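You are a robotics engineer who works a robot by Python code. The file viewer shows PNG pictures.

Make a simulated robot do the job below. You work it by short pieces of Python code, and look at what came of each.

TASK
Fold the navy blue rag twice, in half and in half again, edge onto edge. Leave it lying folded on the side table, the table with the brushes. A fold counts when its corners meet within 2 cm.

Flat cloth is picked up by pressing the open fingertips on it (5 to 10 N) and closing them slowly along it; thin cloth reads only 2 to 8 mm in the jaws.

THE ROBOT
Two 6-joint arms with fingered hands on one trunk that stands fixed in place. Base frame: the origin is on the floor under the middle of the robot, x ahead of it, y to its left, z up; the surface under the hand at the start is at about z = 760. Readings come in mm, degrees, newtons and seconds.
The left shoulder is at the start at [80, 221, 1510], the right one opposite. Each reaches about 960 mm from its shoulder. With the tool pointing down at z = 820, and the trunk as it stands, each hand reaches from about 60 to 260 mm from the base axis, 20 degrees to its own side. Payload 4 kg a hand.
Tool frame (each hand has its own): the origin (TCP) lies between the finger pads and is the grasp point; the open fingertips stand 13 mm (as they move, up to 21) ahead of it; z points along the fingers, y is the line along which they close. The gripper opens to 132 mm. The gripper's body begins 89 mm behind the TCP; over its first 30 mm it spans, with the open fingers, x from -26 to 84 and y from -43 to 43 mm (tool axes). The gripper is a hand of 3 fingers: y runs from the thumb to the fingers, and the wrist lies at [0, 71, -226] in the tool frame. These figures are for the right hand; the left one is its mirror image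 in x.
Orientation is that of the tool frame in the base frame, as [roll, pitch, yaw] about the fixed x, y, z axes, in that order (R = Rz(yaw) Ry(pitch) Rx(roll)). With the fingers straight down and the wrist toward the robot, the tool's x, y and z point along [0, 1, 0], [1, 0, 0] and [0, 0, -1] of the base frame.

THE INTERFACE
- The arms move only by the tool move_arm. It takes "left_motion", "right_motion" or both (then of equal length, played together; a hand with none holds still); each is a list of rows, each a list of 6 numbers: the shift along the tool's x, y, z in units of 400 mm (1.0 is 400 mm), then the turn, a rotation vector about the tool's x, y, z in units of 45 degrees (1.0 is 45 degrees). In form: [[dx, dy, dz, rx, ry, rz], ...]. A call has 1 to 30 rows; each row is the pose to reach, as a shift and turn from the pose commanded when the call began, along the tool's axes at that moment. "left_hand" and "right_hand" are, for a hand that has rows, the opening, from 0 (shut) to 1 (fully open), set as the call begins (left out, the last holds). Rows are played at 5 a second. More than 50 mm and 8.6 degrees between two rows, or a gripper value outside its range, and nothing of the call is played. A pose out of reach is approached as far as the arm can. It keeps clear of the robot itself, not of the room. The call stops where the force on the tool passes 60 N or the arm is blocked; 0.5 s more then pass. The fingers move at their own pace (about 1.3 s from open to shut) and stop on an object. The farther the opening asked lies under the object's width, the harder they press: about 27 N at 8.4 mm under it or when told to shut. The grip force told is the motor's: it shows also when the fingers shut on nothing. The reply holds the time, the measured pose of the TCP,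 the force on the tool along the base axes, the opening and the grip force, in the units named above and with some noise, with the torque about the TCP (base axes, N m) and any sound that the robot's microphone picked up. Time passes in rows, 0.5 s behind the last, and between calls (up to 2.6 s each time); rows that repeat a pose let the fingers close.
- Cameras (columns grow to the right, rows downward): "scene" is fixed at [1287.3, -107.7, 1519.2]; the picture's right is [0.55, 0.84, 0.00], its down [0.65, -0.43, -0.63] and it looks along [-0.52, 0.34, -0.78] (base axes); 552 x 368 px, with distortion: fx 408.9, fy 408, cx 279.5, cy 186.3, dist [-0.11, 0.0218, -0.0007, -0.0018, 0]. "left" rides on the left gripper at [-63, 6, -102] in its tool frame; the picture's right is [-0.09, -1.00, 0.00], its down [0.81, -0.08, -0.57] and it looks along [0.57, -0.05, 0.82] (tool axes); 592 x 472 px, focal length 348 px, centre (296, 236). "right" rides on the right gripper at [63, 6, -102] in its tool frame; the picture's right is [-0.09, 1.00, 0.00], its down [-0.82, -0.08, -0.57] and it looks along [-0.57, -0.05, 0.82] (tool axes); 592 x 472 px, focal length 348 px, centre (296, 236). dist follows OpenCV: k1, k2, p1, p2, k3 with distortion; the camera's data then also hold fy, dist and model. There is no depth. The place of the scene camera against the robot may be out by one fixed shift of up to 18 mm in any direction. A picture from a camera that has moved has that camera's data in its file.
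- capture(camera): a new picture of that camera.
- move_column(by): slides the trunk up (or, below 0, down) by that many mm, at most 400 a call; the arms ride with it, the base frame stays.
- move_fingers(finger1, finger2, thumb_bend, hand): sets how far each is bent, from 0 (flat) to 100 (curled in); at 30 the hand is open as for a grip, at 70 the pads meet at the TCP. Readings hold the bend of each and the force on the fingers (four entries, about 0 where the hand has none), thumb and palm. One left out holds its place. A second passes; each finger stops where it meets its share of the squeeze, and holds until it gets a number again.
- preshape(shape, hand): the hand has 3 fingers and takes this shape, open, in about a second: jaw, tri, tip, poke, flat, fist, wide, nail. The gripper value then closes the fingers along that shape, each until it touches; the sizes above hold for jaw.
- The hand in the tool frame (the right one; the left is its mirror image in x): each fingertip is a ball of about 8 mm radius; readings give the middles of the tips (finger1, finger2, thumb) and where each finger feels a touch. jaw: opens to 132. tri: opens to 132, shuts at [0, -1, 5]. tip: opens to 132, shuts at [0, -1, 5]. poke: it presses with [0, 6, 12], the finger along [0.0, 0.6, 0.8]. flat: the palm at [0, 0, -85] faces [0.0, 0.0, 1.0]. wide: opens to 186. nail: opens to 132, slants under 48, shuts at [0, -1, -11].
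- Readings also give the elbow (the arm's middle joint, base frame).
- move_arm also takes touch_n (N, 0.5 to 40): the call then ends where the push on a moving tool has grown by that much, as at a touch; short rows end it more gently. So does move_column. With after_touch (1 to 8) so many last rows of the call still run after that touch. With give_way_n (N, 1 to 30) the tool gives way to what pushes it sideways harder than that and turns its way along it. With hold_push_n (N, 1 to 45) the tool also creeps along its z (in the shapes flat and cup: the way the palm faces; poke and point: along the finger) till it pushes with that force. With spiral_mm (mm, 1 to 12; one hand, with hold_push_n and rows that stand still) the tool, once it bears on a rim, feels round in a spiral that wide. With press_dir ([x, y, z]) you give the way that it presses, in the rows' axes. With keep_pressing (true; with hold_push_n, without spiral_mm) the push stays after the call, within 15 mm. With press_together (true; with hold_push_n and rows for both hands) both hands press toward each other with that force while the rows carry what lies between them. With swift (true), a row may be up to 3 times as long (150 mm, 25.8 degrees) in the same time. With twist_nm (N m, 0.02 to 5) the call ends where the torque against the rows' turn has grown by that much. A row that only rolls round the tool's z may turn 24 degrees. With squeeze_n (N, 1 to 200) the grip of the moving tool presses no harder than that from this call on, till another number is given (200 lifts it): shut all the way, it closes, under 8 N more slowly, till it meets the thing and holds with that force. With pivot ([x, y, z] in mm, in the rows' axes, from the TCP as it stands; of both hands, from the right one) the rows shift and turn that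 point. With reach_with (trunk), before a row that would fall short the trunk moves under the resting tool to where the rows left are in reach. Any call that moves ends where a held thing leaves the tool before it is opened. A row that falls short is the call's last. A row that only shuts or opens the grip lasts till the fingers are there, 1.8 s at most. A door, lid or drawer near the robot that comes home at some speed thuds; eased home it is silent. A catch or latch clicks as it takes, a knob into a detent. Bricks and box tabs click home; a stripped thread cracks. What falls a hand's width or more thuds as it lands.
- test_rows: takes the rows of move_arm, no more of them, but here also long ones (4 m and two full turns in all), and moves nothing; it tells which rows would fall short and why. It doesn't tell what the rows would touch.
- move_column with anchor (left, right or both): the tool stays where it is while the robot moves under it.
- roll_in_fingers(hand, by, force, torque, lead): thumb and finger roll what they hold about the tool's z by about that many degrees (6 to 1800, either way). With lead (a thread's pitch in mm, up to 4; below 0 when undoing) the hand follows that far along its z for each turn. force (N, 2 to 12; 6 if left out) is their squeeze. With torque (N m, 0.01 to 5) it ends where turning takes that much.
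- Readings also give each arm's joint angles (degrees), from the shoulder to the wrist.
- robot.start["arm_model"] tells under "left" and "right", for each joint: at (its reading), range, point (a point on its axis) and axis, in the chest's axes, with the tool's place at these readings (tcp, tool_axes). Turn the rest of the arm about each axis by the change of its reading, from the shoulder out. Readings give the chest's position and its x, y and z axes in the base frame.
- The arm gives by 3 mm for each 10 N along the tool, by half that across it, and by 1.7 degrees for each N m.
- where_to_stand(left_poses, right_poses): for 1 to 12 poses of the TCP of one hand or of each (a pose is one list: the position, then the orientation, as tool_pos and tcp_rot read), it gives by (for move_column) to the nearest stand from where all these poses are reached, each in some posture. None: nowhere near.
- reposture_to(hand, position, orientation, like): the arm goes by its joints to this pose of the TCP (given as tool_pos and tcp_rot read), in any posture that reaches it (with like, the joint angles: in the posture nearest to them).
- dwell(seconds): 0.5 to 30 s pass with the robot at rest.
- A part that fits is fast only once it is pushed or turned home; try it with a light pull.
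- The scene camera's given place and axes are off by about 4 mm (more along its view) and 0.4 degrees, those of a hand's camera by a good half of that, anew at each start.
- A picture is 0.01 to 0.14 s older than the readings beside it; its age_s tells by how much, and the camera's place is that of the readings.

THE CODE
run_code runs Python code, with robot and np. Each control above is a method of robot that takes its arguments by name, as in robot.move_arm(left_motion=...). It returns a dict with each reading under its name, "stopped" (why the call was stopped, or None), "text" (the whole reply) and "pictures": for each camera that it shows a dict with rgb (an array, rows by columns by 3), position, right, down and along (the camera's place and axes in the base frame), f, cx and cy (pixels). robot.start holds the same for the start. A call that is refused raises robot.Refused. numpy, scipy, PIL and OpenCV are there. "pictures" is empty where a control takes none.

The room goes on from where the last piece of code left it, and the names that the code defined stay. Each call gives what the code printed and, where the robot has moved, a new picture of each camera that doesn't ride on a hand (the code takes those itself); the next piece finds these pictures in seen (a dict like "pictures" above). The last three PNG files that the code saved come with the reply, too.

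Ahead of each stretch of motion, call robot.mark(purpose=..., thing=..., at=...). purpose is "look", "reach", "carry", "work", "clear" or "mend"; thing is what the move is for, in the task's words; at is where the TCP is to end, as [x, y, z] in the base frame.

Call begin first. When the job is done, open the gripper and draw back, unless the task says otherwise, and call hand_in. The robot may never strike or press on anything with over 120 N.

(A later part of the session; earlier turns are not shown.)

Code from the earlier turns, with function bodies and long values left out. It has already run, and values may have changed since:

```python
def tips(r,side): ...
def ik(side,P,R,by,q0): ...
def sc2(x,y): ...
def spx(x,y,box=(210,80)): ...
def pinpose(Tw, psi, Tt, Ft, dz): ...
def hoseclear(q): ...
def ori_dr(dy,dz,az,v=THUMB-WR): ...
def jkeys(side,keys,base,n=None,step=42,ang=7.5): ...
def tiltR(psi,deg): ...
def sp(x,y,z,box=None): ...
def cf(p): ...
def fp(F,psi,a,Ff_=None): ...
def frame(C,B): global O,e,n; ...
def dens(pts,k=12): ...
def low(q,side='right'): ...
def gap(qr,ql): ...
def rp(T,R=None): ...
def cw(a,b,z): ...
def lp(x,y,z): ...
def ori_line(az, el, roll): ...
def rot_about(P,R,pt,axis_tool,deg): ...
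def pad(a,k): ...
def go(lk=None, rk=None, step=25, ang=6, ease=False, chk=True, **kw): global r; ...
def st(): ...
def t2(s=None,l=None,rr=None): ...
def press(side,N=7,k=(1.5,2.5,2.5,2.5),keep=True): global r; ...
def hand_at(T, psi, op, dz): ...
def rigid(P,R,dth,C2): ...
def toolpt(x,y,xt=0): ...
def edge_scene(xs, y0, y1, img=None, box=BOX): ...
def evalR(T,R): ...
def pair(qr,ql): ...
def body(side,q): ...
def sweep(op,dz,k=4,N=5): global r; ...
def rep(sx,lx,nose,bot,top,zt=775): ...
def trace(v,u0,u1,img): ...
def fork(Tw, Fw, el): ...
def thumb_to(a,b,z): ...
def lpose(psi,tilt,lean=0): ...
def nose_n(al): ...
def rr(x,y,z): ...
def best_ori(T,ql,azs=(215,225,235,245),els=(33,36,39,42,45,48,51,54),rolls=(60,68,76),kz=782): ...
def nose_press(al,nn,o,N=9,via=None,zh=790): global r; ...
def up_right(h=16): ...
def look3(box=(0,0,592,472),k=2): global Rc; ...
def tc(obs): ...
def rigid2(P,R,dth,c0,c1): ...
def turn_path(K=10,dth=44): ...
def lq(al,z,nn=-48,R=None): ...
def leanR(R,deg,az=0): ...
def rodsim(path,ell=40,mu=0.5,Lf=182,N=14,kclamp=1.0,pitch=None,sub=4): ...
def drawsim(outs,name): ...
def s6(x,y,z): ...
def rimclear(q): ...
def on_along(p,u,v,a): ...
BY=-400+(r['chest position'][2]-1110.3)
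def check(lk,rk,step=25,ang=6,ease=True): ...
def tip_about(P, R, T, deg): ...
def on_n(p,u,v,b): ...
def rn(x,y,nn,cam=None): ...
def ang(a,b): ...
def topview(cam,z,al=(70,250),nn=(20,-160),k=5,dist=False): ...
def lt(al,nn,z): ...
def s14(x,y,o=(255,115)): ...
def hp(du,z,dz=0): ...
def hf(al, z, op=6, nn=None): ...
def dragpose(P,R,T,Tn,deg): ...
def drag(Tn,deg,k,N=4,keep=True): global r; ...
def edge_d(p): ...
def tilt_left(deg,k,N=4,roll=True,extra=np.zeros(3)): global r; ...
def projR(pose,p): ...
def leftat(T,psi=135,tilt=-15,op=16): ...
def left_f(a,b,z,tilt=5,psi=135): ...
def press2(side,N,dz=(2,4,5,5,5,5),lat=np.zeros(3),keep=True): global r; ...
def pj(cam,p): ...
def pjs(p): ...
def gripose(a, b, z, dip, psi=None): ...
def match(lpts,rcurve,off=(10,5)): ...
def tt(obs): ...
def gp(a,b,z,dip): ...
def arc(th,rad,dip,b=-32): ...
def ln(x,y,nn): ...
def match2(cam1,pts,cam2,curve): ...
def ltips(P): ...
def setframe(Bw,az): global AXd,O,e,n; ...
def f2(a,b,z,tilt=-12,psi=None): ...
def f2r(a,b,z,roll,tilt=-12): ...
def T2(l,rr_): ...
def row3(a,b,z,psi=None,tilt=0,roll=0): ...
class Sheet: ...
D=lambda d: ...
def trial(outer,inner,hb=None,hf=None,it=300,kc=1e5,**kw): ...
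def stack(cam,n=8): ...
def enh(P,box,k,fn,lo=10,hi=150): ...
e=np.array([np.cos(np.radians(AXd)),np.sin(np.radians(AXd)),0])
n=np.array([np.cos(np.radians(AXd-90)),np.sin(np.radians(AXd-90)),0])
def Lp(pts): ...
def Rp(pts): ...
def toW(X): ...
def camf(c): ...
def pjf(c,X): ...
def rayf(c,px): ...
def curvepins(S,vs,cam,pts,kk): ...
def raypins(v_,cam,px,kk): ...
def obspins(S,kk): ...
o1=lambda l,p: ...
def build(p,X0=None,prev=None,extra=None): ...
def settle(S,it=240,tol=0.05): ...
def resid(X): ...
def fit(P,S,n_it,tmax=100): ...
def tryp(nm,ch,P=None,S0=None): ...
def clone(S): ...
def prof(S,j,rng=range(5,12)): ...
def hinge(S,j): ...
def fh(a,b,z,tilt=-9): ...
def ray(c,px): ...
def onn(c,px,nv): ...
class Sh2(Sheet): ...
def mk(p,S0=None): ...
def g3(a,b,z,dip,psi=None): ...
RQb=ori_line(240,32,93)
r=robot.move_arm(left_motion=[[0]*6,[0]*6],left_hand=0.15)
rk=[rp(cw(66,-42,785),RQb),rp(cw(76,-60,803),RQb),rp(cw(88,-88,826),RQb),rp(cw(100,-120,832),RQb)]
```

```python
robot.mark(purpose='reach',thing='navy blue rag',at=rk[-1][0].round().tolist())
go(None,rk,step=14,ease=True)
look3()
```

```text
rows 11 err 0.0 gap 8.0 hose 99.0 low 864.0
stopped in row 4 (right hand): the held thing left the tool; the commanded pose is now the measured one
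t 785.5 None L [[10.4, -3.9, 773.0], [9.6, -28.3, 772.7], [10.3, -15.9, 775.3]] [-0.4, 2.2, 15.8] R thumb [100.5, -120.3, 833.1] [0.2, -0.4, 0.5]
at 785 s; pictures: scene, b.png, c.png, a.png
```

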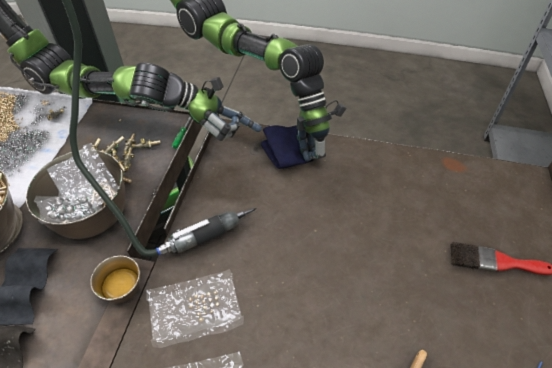

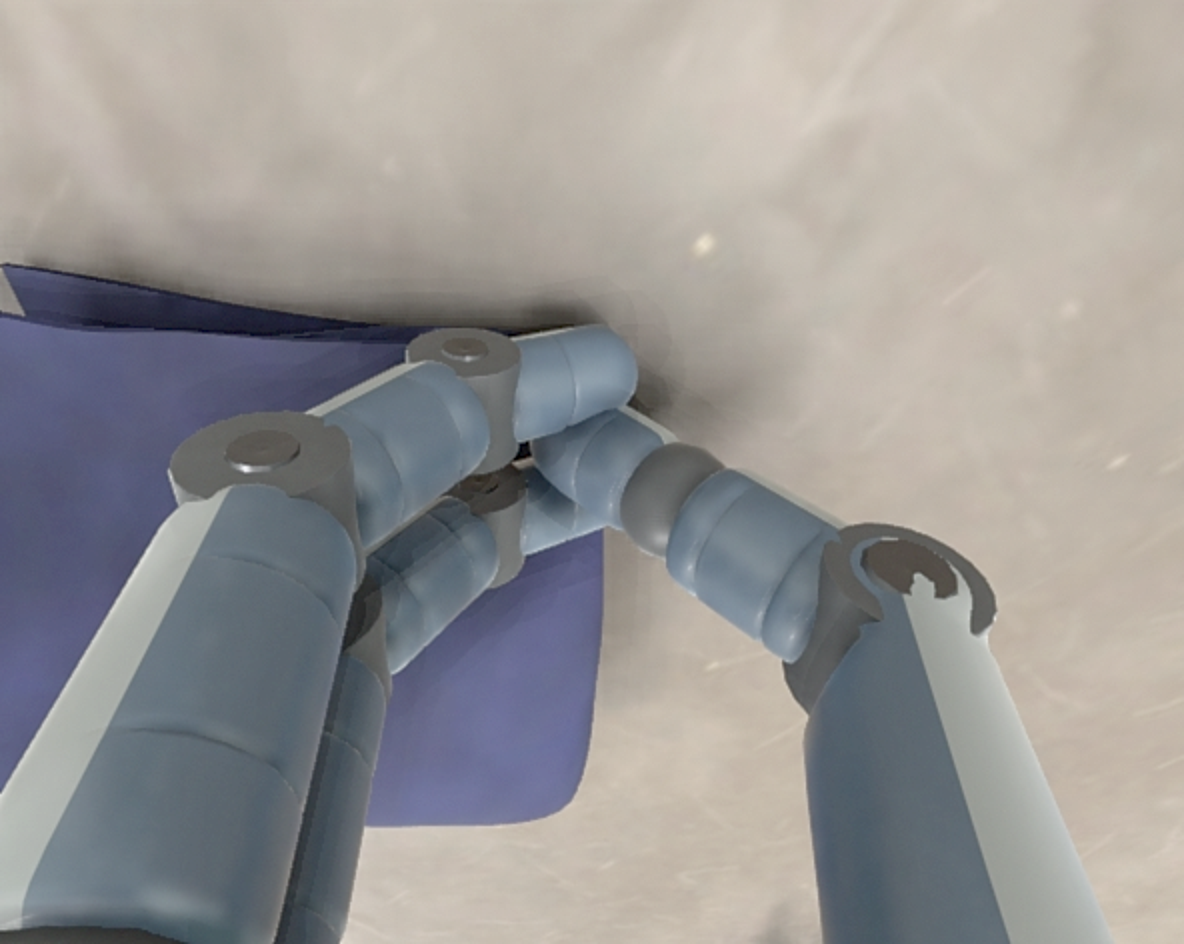

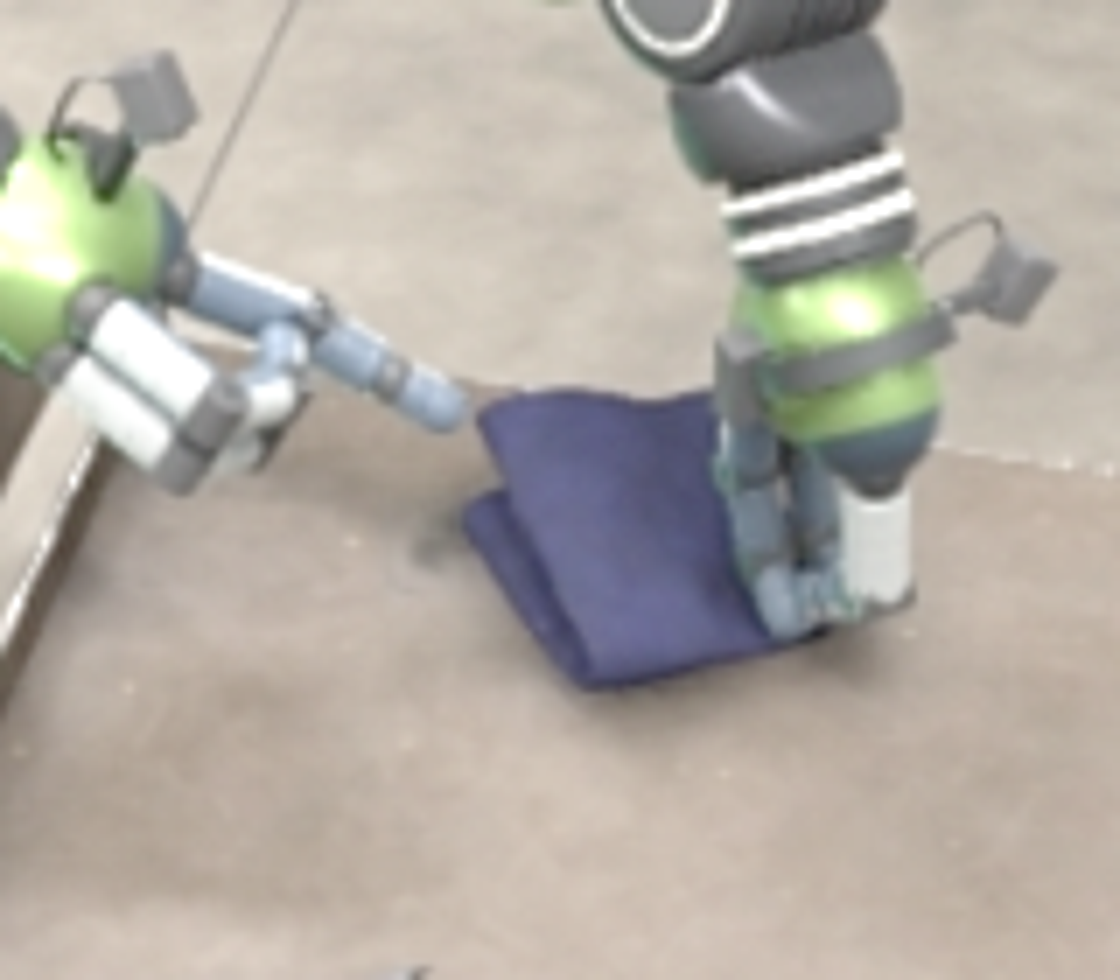

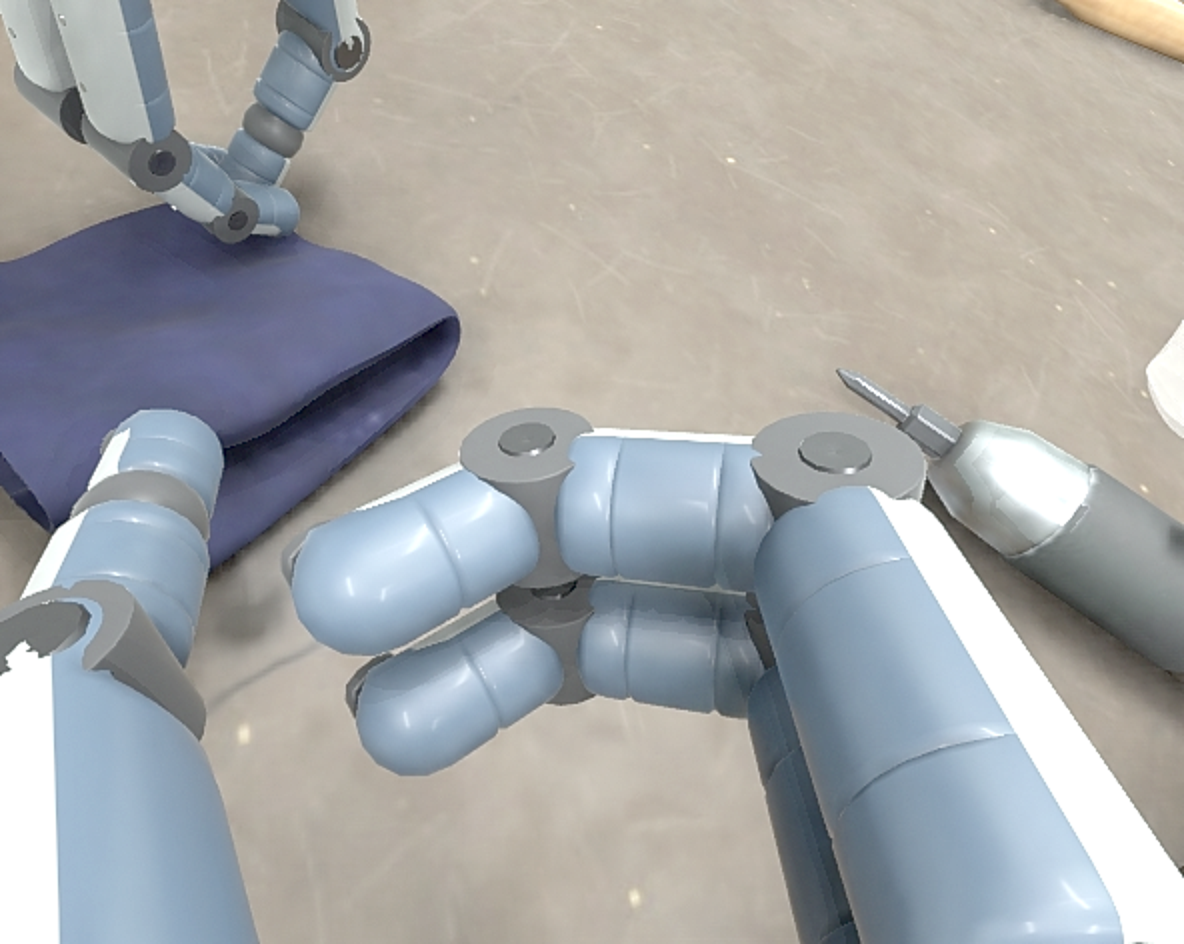

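```python
print('NR',t2(s=(477,417),rr=(58+9,537+3)),[cf(sp(477,417,z)) for z in (785,795,805)])
print('NL',cf(sp(464,520,763)))
print('junction',t2(s=(588,686),rr=(460+9,325+3)),T2((560,808),(455,318)))
print('B',lp(2,263,762))
print([rr(x,y,763) for x,y in ((212,570),(300,505),(400,418))])
Rs=stack('right',8); enh(Rs,(0,90,250,300),5,'a.png',10,170)
```

```text
NR ([121.2, -98.3, 800.8], 1.6) [array([137.9, -90. , 785. ]), array([128. , -94.2, 795. ]), array([118.1, -98.3, 805. ])]
NL [ 110.9 -108.   763. ]
junction ([2.8, -107.7, 781.3], 1.6) ([7.6, -107.8, 790.5], [0.2, 0.2])
B [108.2  -0.4 762. ]
[array([ 102.6, -108.6,  763. ]), array([  74.6, -109.6,  763. ]), array([  33.5, -107.4,  763. ])]
at 785 s; pictures: a.png
```

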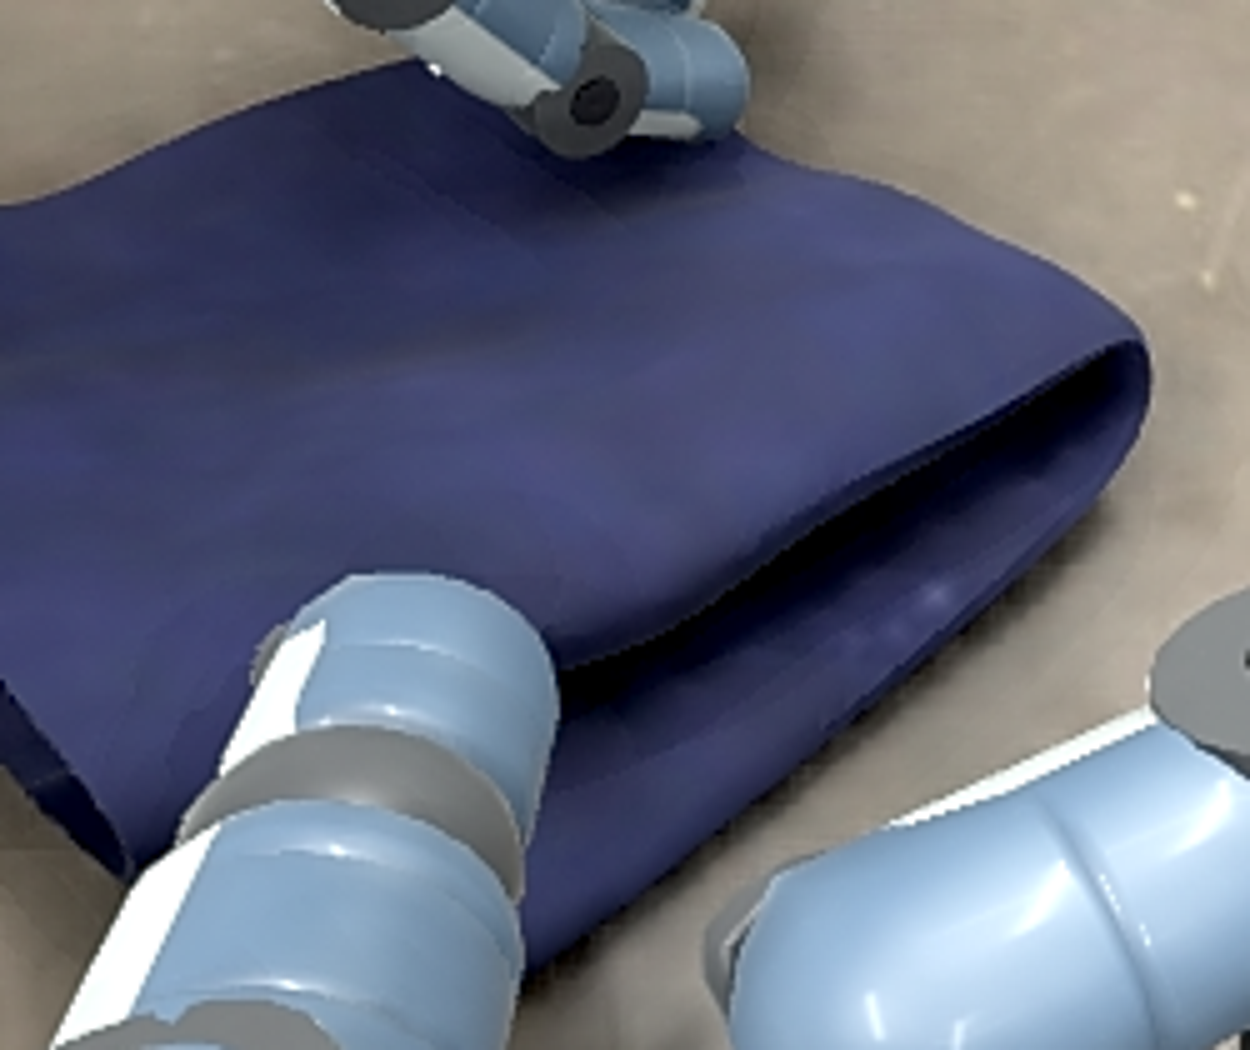

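```python
RQc=ori_line(236,32,93)
rk=[rp(cw(102,-90,830),RQc),rp(cw(102,-80,812),RQc),rp(cw(96,-86,786),RQc)]
_=check(None,rk+[rp(cw(95,-87,776),RQc)],step=14)
qr,_e=ik('right',*rp(cw(95,-87,776),RQc),BY,np.array(r['right_joint angles']))
ql=np.array(r['left_joint angles'])
for b in (-24,-52,-58,-76,-88,-94):
    q,_e=ik('left',*row3(9,b,775),BY,ql); print(b,round(_e,1),pair(qr,q))
```

```text
[10.0, -16.0, 775.0] [101.0, -114.0, 832.0] 0.0 0.0 (72, 'cam') low 865 rim 83 hose 105 kn 854
[10.0, -16.0, 775.0] [102.0, -104.0, 832.0] 0.0 0.0 (61, 'cam') low 867 rim 85 hose 117 kn 853
[10.0, -16.0, 775.0] [102.0, -92.0, 830.0] 0.0 0.0 (50, 'cam') low 870 rim 88 hose 130 kn 852
[10.0, -16.0, 775.0] [102.0, -84.0, 824.0] 0.0 0.0 (45, 'cam') low 873 rim 85 hose 139 kn 845
[10.0, -16.0, 775.0] [102.0, -80.0, 812.0] 0.0 0.0 (47, 'cam') low 874 rim 77 hose 144 kn 833
[10.0, -16.0, 775.0] [100.0, -82.0, 800.0] 0.0 0.0 (54, 'thumb') low 874 rim 68 hose 144 kn 822
[10.0, -16.0, 775.0] [96.0, -86.0, 789.0] 0.0 0.0 (57, 'thumb') low 874 rim 58 hose 144 kn 810
[10.0, -16.0, 775.0] [95.0, -87.0, 780.0] 0.0 0.0 (60, 'thumb') low 874 rim 52 hose 145 kn 802
[10.0, -16.0, 775.0] [95.0, -87.0, 776.0] 0.0 0.0 (62, 'thumb') low 874 rim 49 hose 146 kn 797
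-24 0.0 (59, 'thumb', [665.0, 296.0, 776.0], 'fing2', [728.0, 351.0, 818.0])
-52 0.0 (43, 'thumb', [665.0, 296.0, 776.0], 'fing2', [724.0, 323.0, 818.0])
-58 0.0 (40, 'thumb', [665.0, 296.0, 776.0], 'fing2', [723.0, 318.0, 818.0])
-76 0.0 (35, 'thumb', [665.0, 296.0, 776.0], 'fing2', [721.0, 300.0, 818.0])
-88 0.0 (34, 'thumb', [665.0, 296.0, 776.0], 'fing2', [719.0, 288.0, 818.0])
-94 0.0 (33, 'cam', [627.0, 226.0, 900.0], 'fa6', [631.0, 281.0, 999.0])
at 785 s; pictures: none, as the robot has not moved
```

```python
robot.mark(purpose='work',thing='navy blue rag',at=rp(cw(95,-87,776),RQc)[0].round().tolist())
go(None,rk,step=12,ease=True)
press2('right',9,dz=(4,8,10,10,10))
look3()
```

```text
rows 9 err 0.0 gap 44.0 hose 105.0 low 865.0
t 787.6 None L [[10.4, -3.9, 773.0], [9.6, -28.3, 772.7], [10.3, -15.9, 775.3]] [-0.5, 2.3, 16.1] R thumb [95.9, -86.4, 787.8] [-0.7, 0.6, -0.9]
t 789.1 None L [[10.7, -5.1, 774.0], [9.9, -29.5, 773.7], [10.6, -17.1, 776.3]] [0.4, 3.1, 16.8] R thumb [96.0, -86.0, 775.5] [-0.4, -0.7, 8.9]
at 789 s; pictures: scene, b.png, c.png, a.png
```

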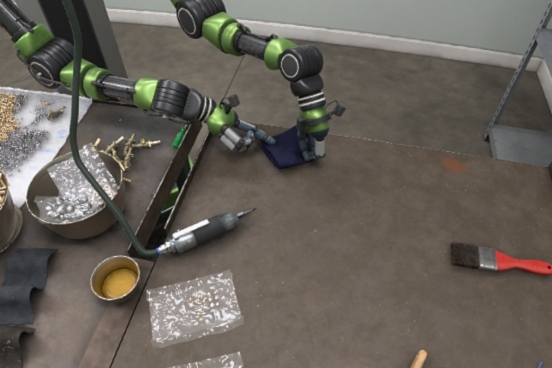

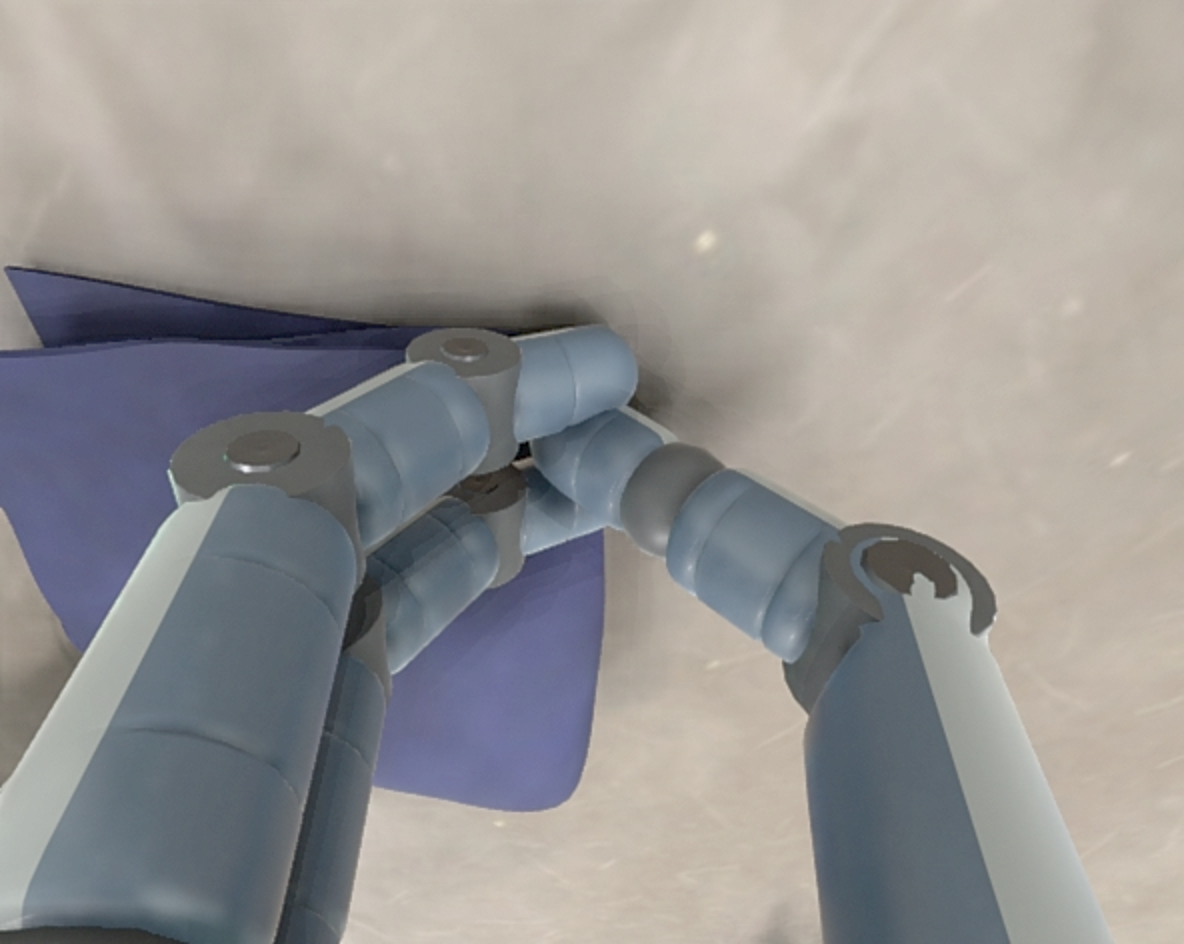

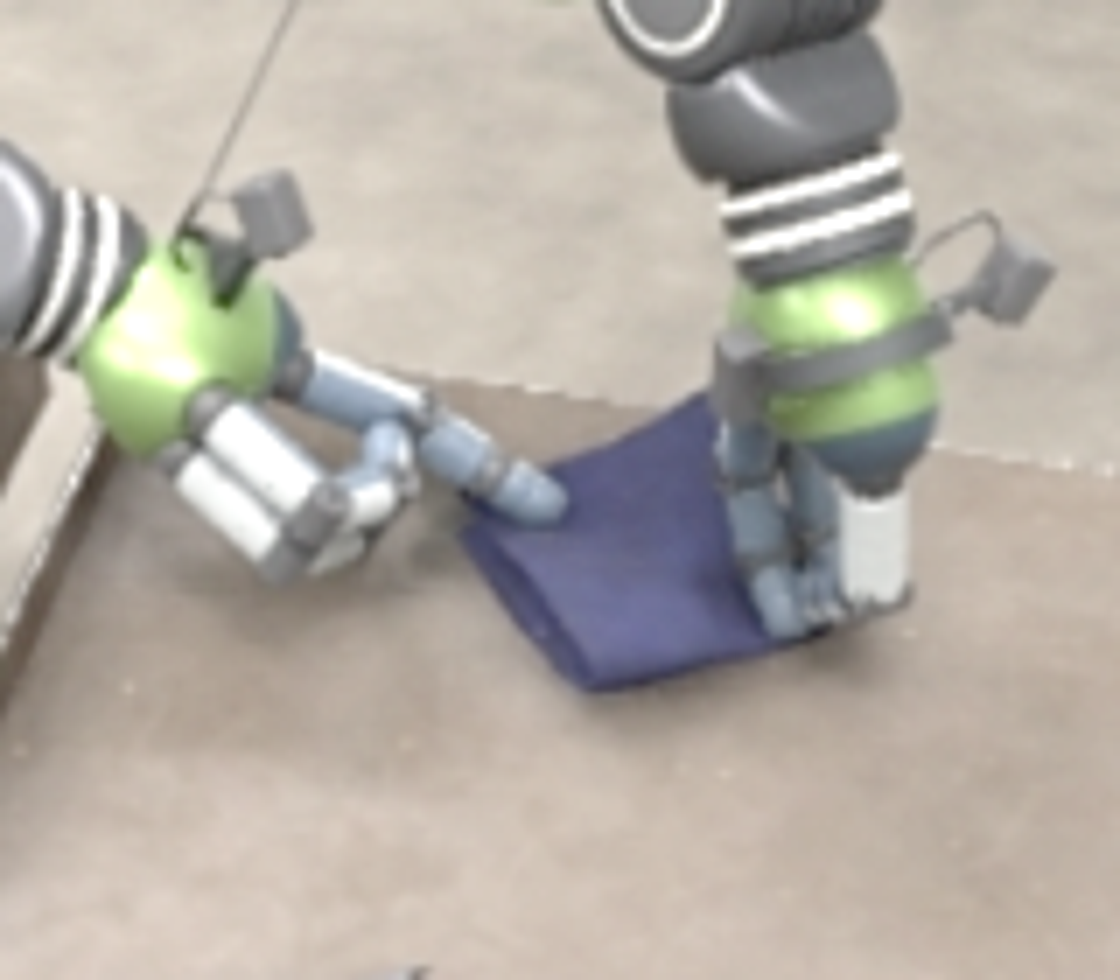

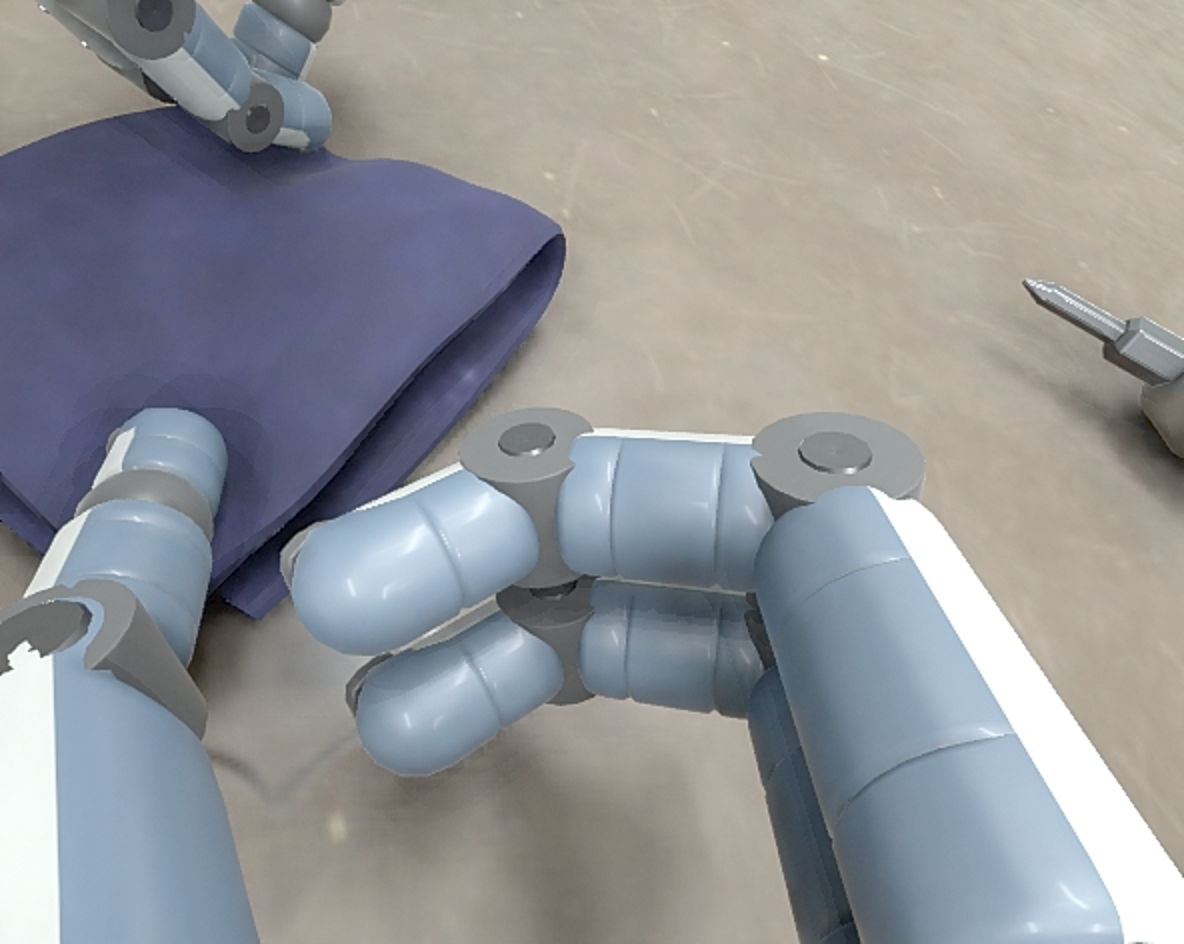

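```python
print('NL',rr(260,617,764),cf(sp(457,535,764)),'flap hem',rr(215,575,772),rr(215,575,776),'flap end',rr(0,478,772),rr(45,535,774))
print('junction',t2(s=(590,690),rr=(565+9,240+3)),T2((565,803),(560,228)))
print('nose line L',[lp(604,530,770),lp(602,620,773),lp(595,710,777),lp(580,785,780)])
print('nose R',[rr(350,160,771),rr(420,163,777),rr(500,193,780),rr(560,228,780)])
print('B',lp(5,266,762),'C edge',lp(0,352,785),lp(0,352,795),lp(200,340,785))
```

```text
NL [ 107.8 -112.7  764. ] [ 104. -114.  764.] flap hem [ 107.9 -104.3  772. ] [ 108.4 -106.2  776. ] flap end [117.2 -64.4 772. ] [119.6 -79.8 774. ]
junction ([1.6, -107.6, 780.2], 1.5) ([9.4, -107.9, 790.6], [0.2, 0.2])
nose line L [array([  6.5, -44.1, 770. ]), array([  4.6, -66.7, 773. ]), array([  3.8, -92.2, 777. ]), array([   5.1, -118.3,  780. ])]
nose R [array([ 11.5, -44. , 771. ]), array([  4.6, -61. , 777. ]), array([  0.8, -83.1, 780. ]), array([  -0.6, -100.5,  780. ])]
B [111.   -2.7 762. ] C edge [ 98.   -6.4 785. ] [ 89.4  -0.9 795. ] [ 69.1  -1.9 785. ]
at 789 s; pictures: none, as the robot has not moved
```

```python
def step_press(a,b,N=16,zup=802,psi=None):
    T=np.mean([cf(t) for t in tips(r,'left')],0)
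    lk=[row3(T[0]+1,T[1]-1,zup-10,psi),row3((T[0]+a)/2+2,(T[1]+b)/2,zup+2,psi),row3(a+3,b,zup-3,psi),row3(a+1,b,786,psi)]
    robot.mark(purpose='work',thing='navy blue rag',at=row3(a,b,775,psi)[0].round().tolist())
    if go(lk,None,step=14,ease=False): press2('left',N,dz=(5,9,11,11,11,11),lat=-1*e)
step_press(8,-52)
look3()
```

```text
rows 6 err 0.0 gap 53.0 hose 148.0 low 872.0
t 790.7 None L [[11.6, -41.8, 777.6], [10.0, -65.9, 775.8], [12.2, -54.6, 779.1]] [-0.1, -0.3, 2.8] R thumb [94.9, -85.7, 775.4] [-1.0, -0.4, 9.0]
t 792.1 None L [[9.5, -42.1, 774.7], [8.5, -66.2, 774.6], [11.1, -54.7, 776.2]] [-2.4, 0.3, 16.8] R thumb [95.1, -85.9, 775.2] [-0.1, 0.4, 9.5]
at 792 s; pictures: scene, b.png, c.png, a.png
```

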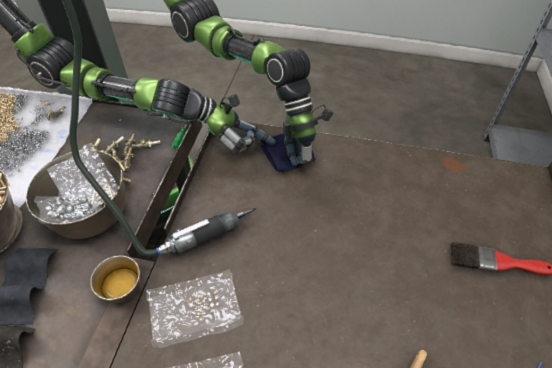

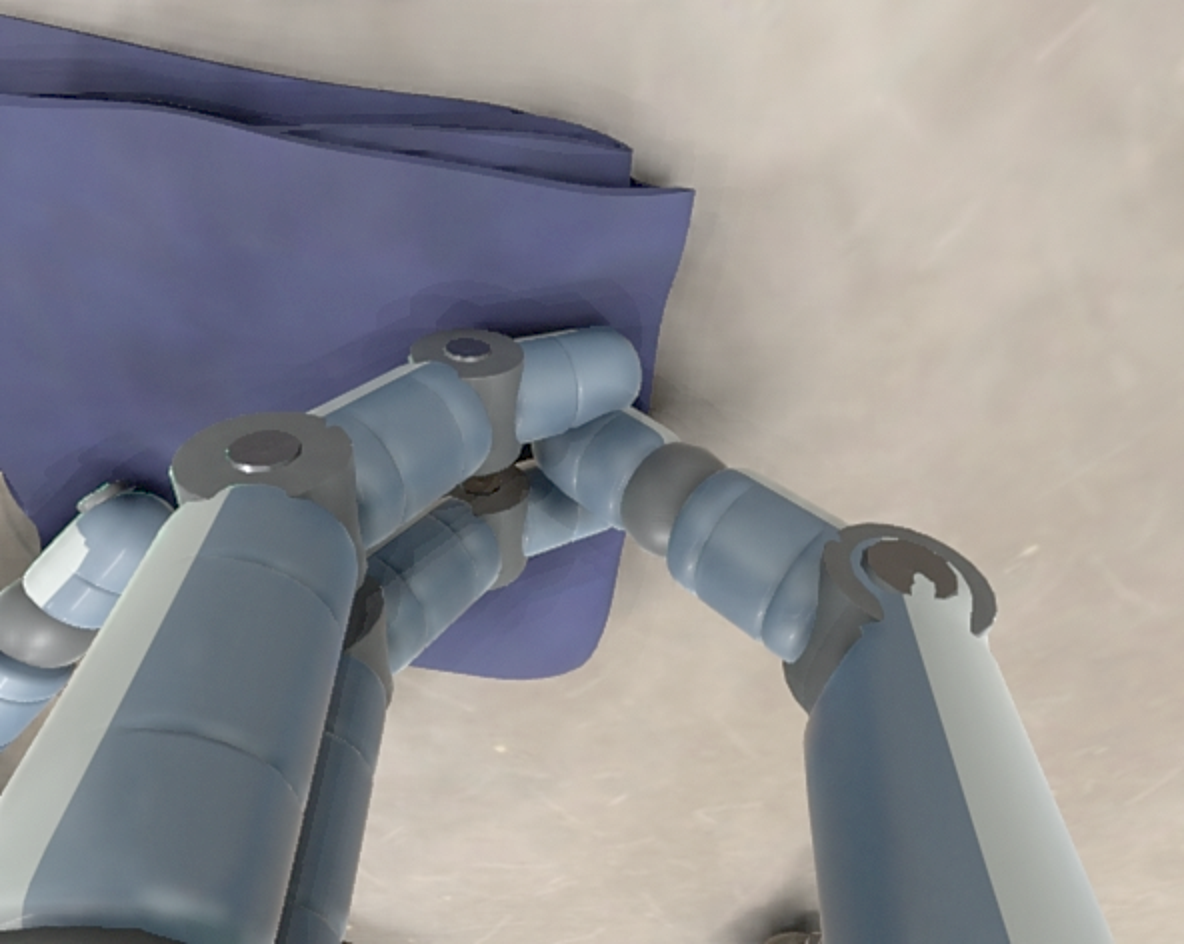

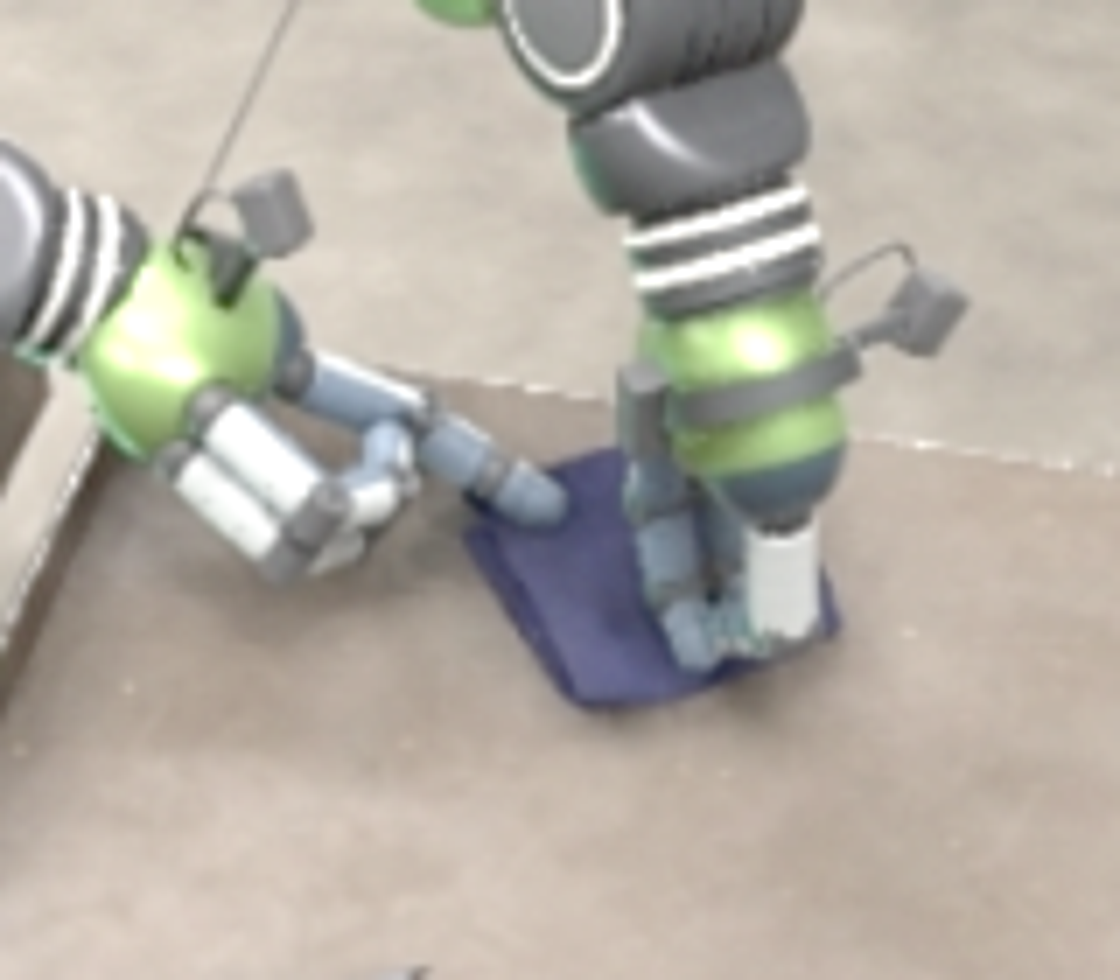

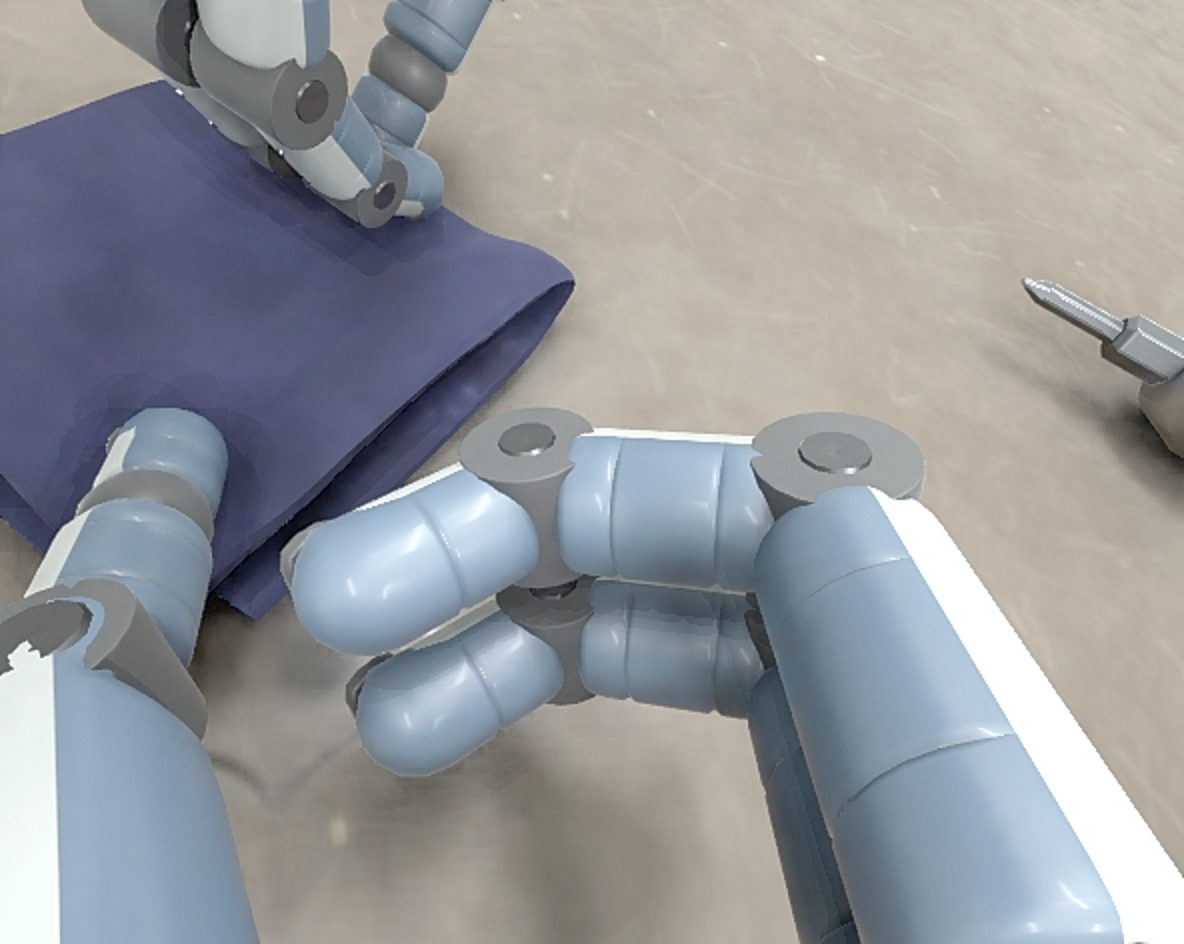

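```python
Ls=stack('left',8); enh(Ls,(120,20,370,170),5,'a.png',10,170)
print('outer tip',t2(s=(842,628),l=(694,190)),[lp(694,190,z) for z in (768,772,776,780)])
print('inner tip',[lp(632,150,z) for z in (764,768,772)])
print('nose',[lp(665,290,770),lp(652,400,768),lp(624,535,768),lp(605,620,772),lp(590,660,775)])
print('B edge',[lp(x,y,762) for x,y in ((0,15),(150,50),(300,80),(480,102),(580,125))])
```

```text
outer tip ([-3.1, -13.5, 771.8], 1.4) [array([ -2.9, -15.4, 768. ]), array([ -2.3, -14.6, 772. ]), array([ -1.7, -13.7, 776. ]), array([ -1.1, -12.8, 780. ])]
inner tip [array([  6.9, -11.5, 764. ]), array([  7.2, -10.8, 768. ]), array([  7.4, -10.1, 772. ])]
nose [array([ -0.6, -30.6, 770. ]), array([ -1.7, -52. , 768. ]), array([ -0.4, -84.4, 768. ]), array([   1.4, -105.8,  772. ]), array([   3.8, -115.9,  775. ])]
B edge [array([ 97.9,  -2.7, 762. ]), array([ 77.9,  -5.1, 762. ]), array([ 56.8,  -7. , 762. ]), array([ 30.3,  -7.4, 762. ]), array([ 15.1,  -9.1, 762. ])]
at 792 s; pictures: a.png
```

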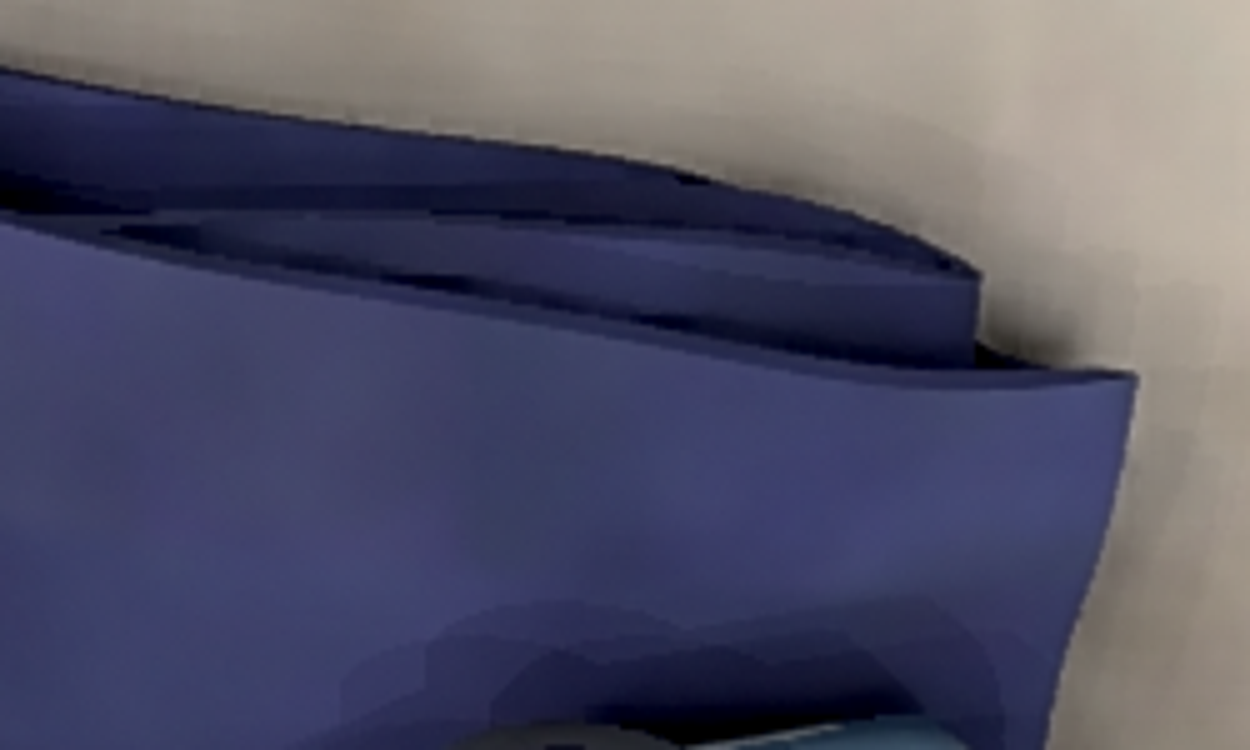

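```python
step_press(5,-88,N=18,zup=806)
look3()
```

```text
rows 6 err 0.0 gap 42.0 hose 148.0 low 872.0
t 794.1 None L [[5.9, -75.4, 777.6], [4.0, -99.8, 777.3], [6.8, -88.4, 780.0]] [0.4, 1.1, 0.9] R thumb [94.6, -85.4, 775.4] [0.3, -0.8, 9.9]
t 795.6 None L [[1.8, -75.5, 771.5], [0.8, -100.1, 770.7], [2.5, -87.7, 774.2]] [-3.1, -1.0, 17.6] R thumb [94.0, -85.1, 775.1] [0.1, 1.6, 9.0]
at 796 s; pictures: scene, b.png, c.png, a.png
```

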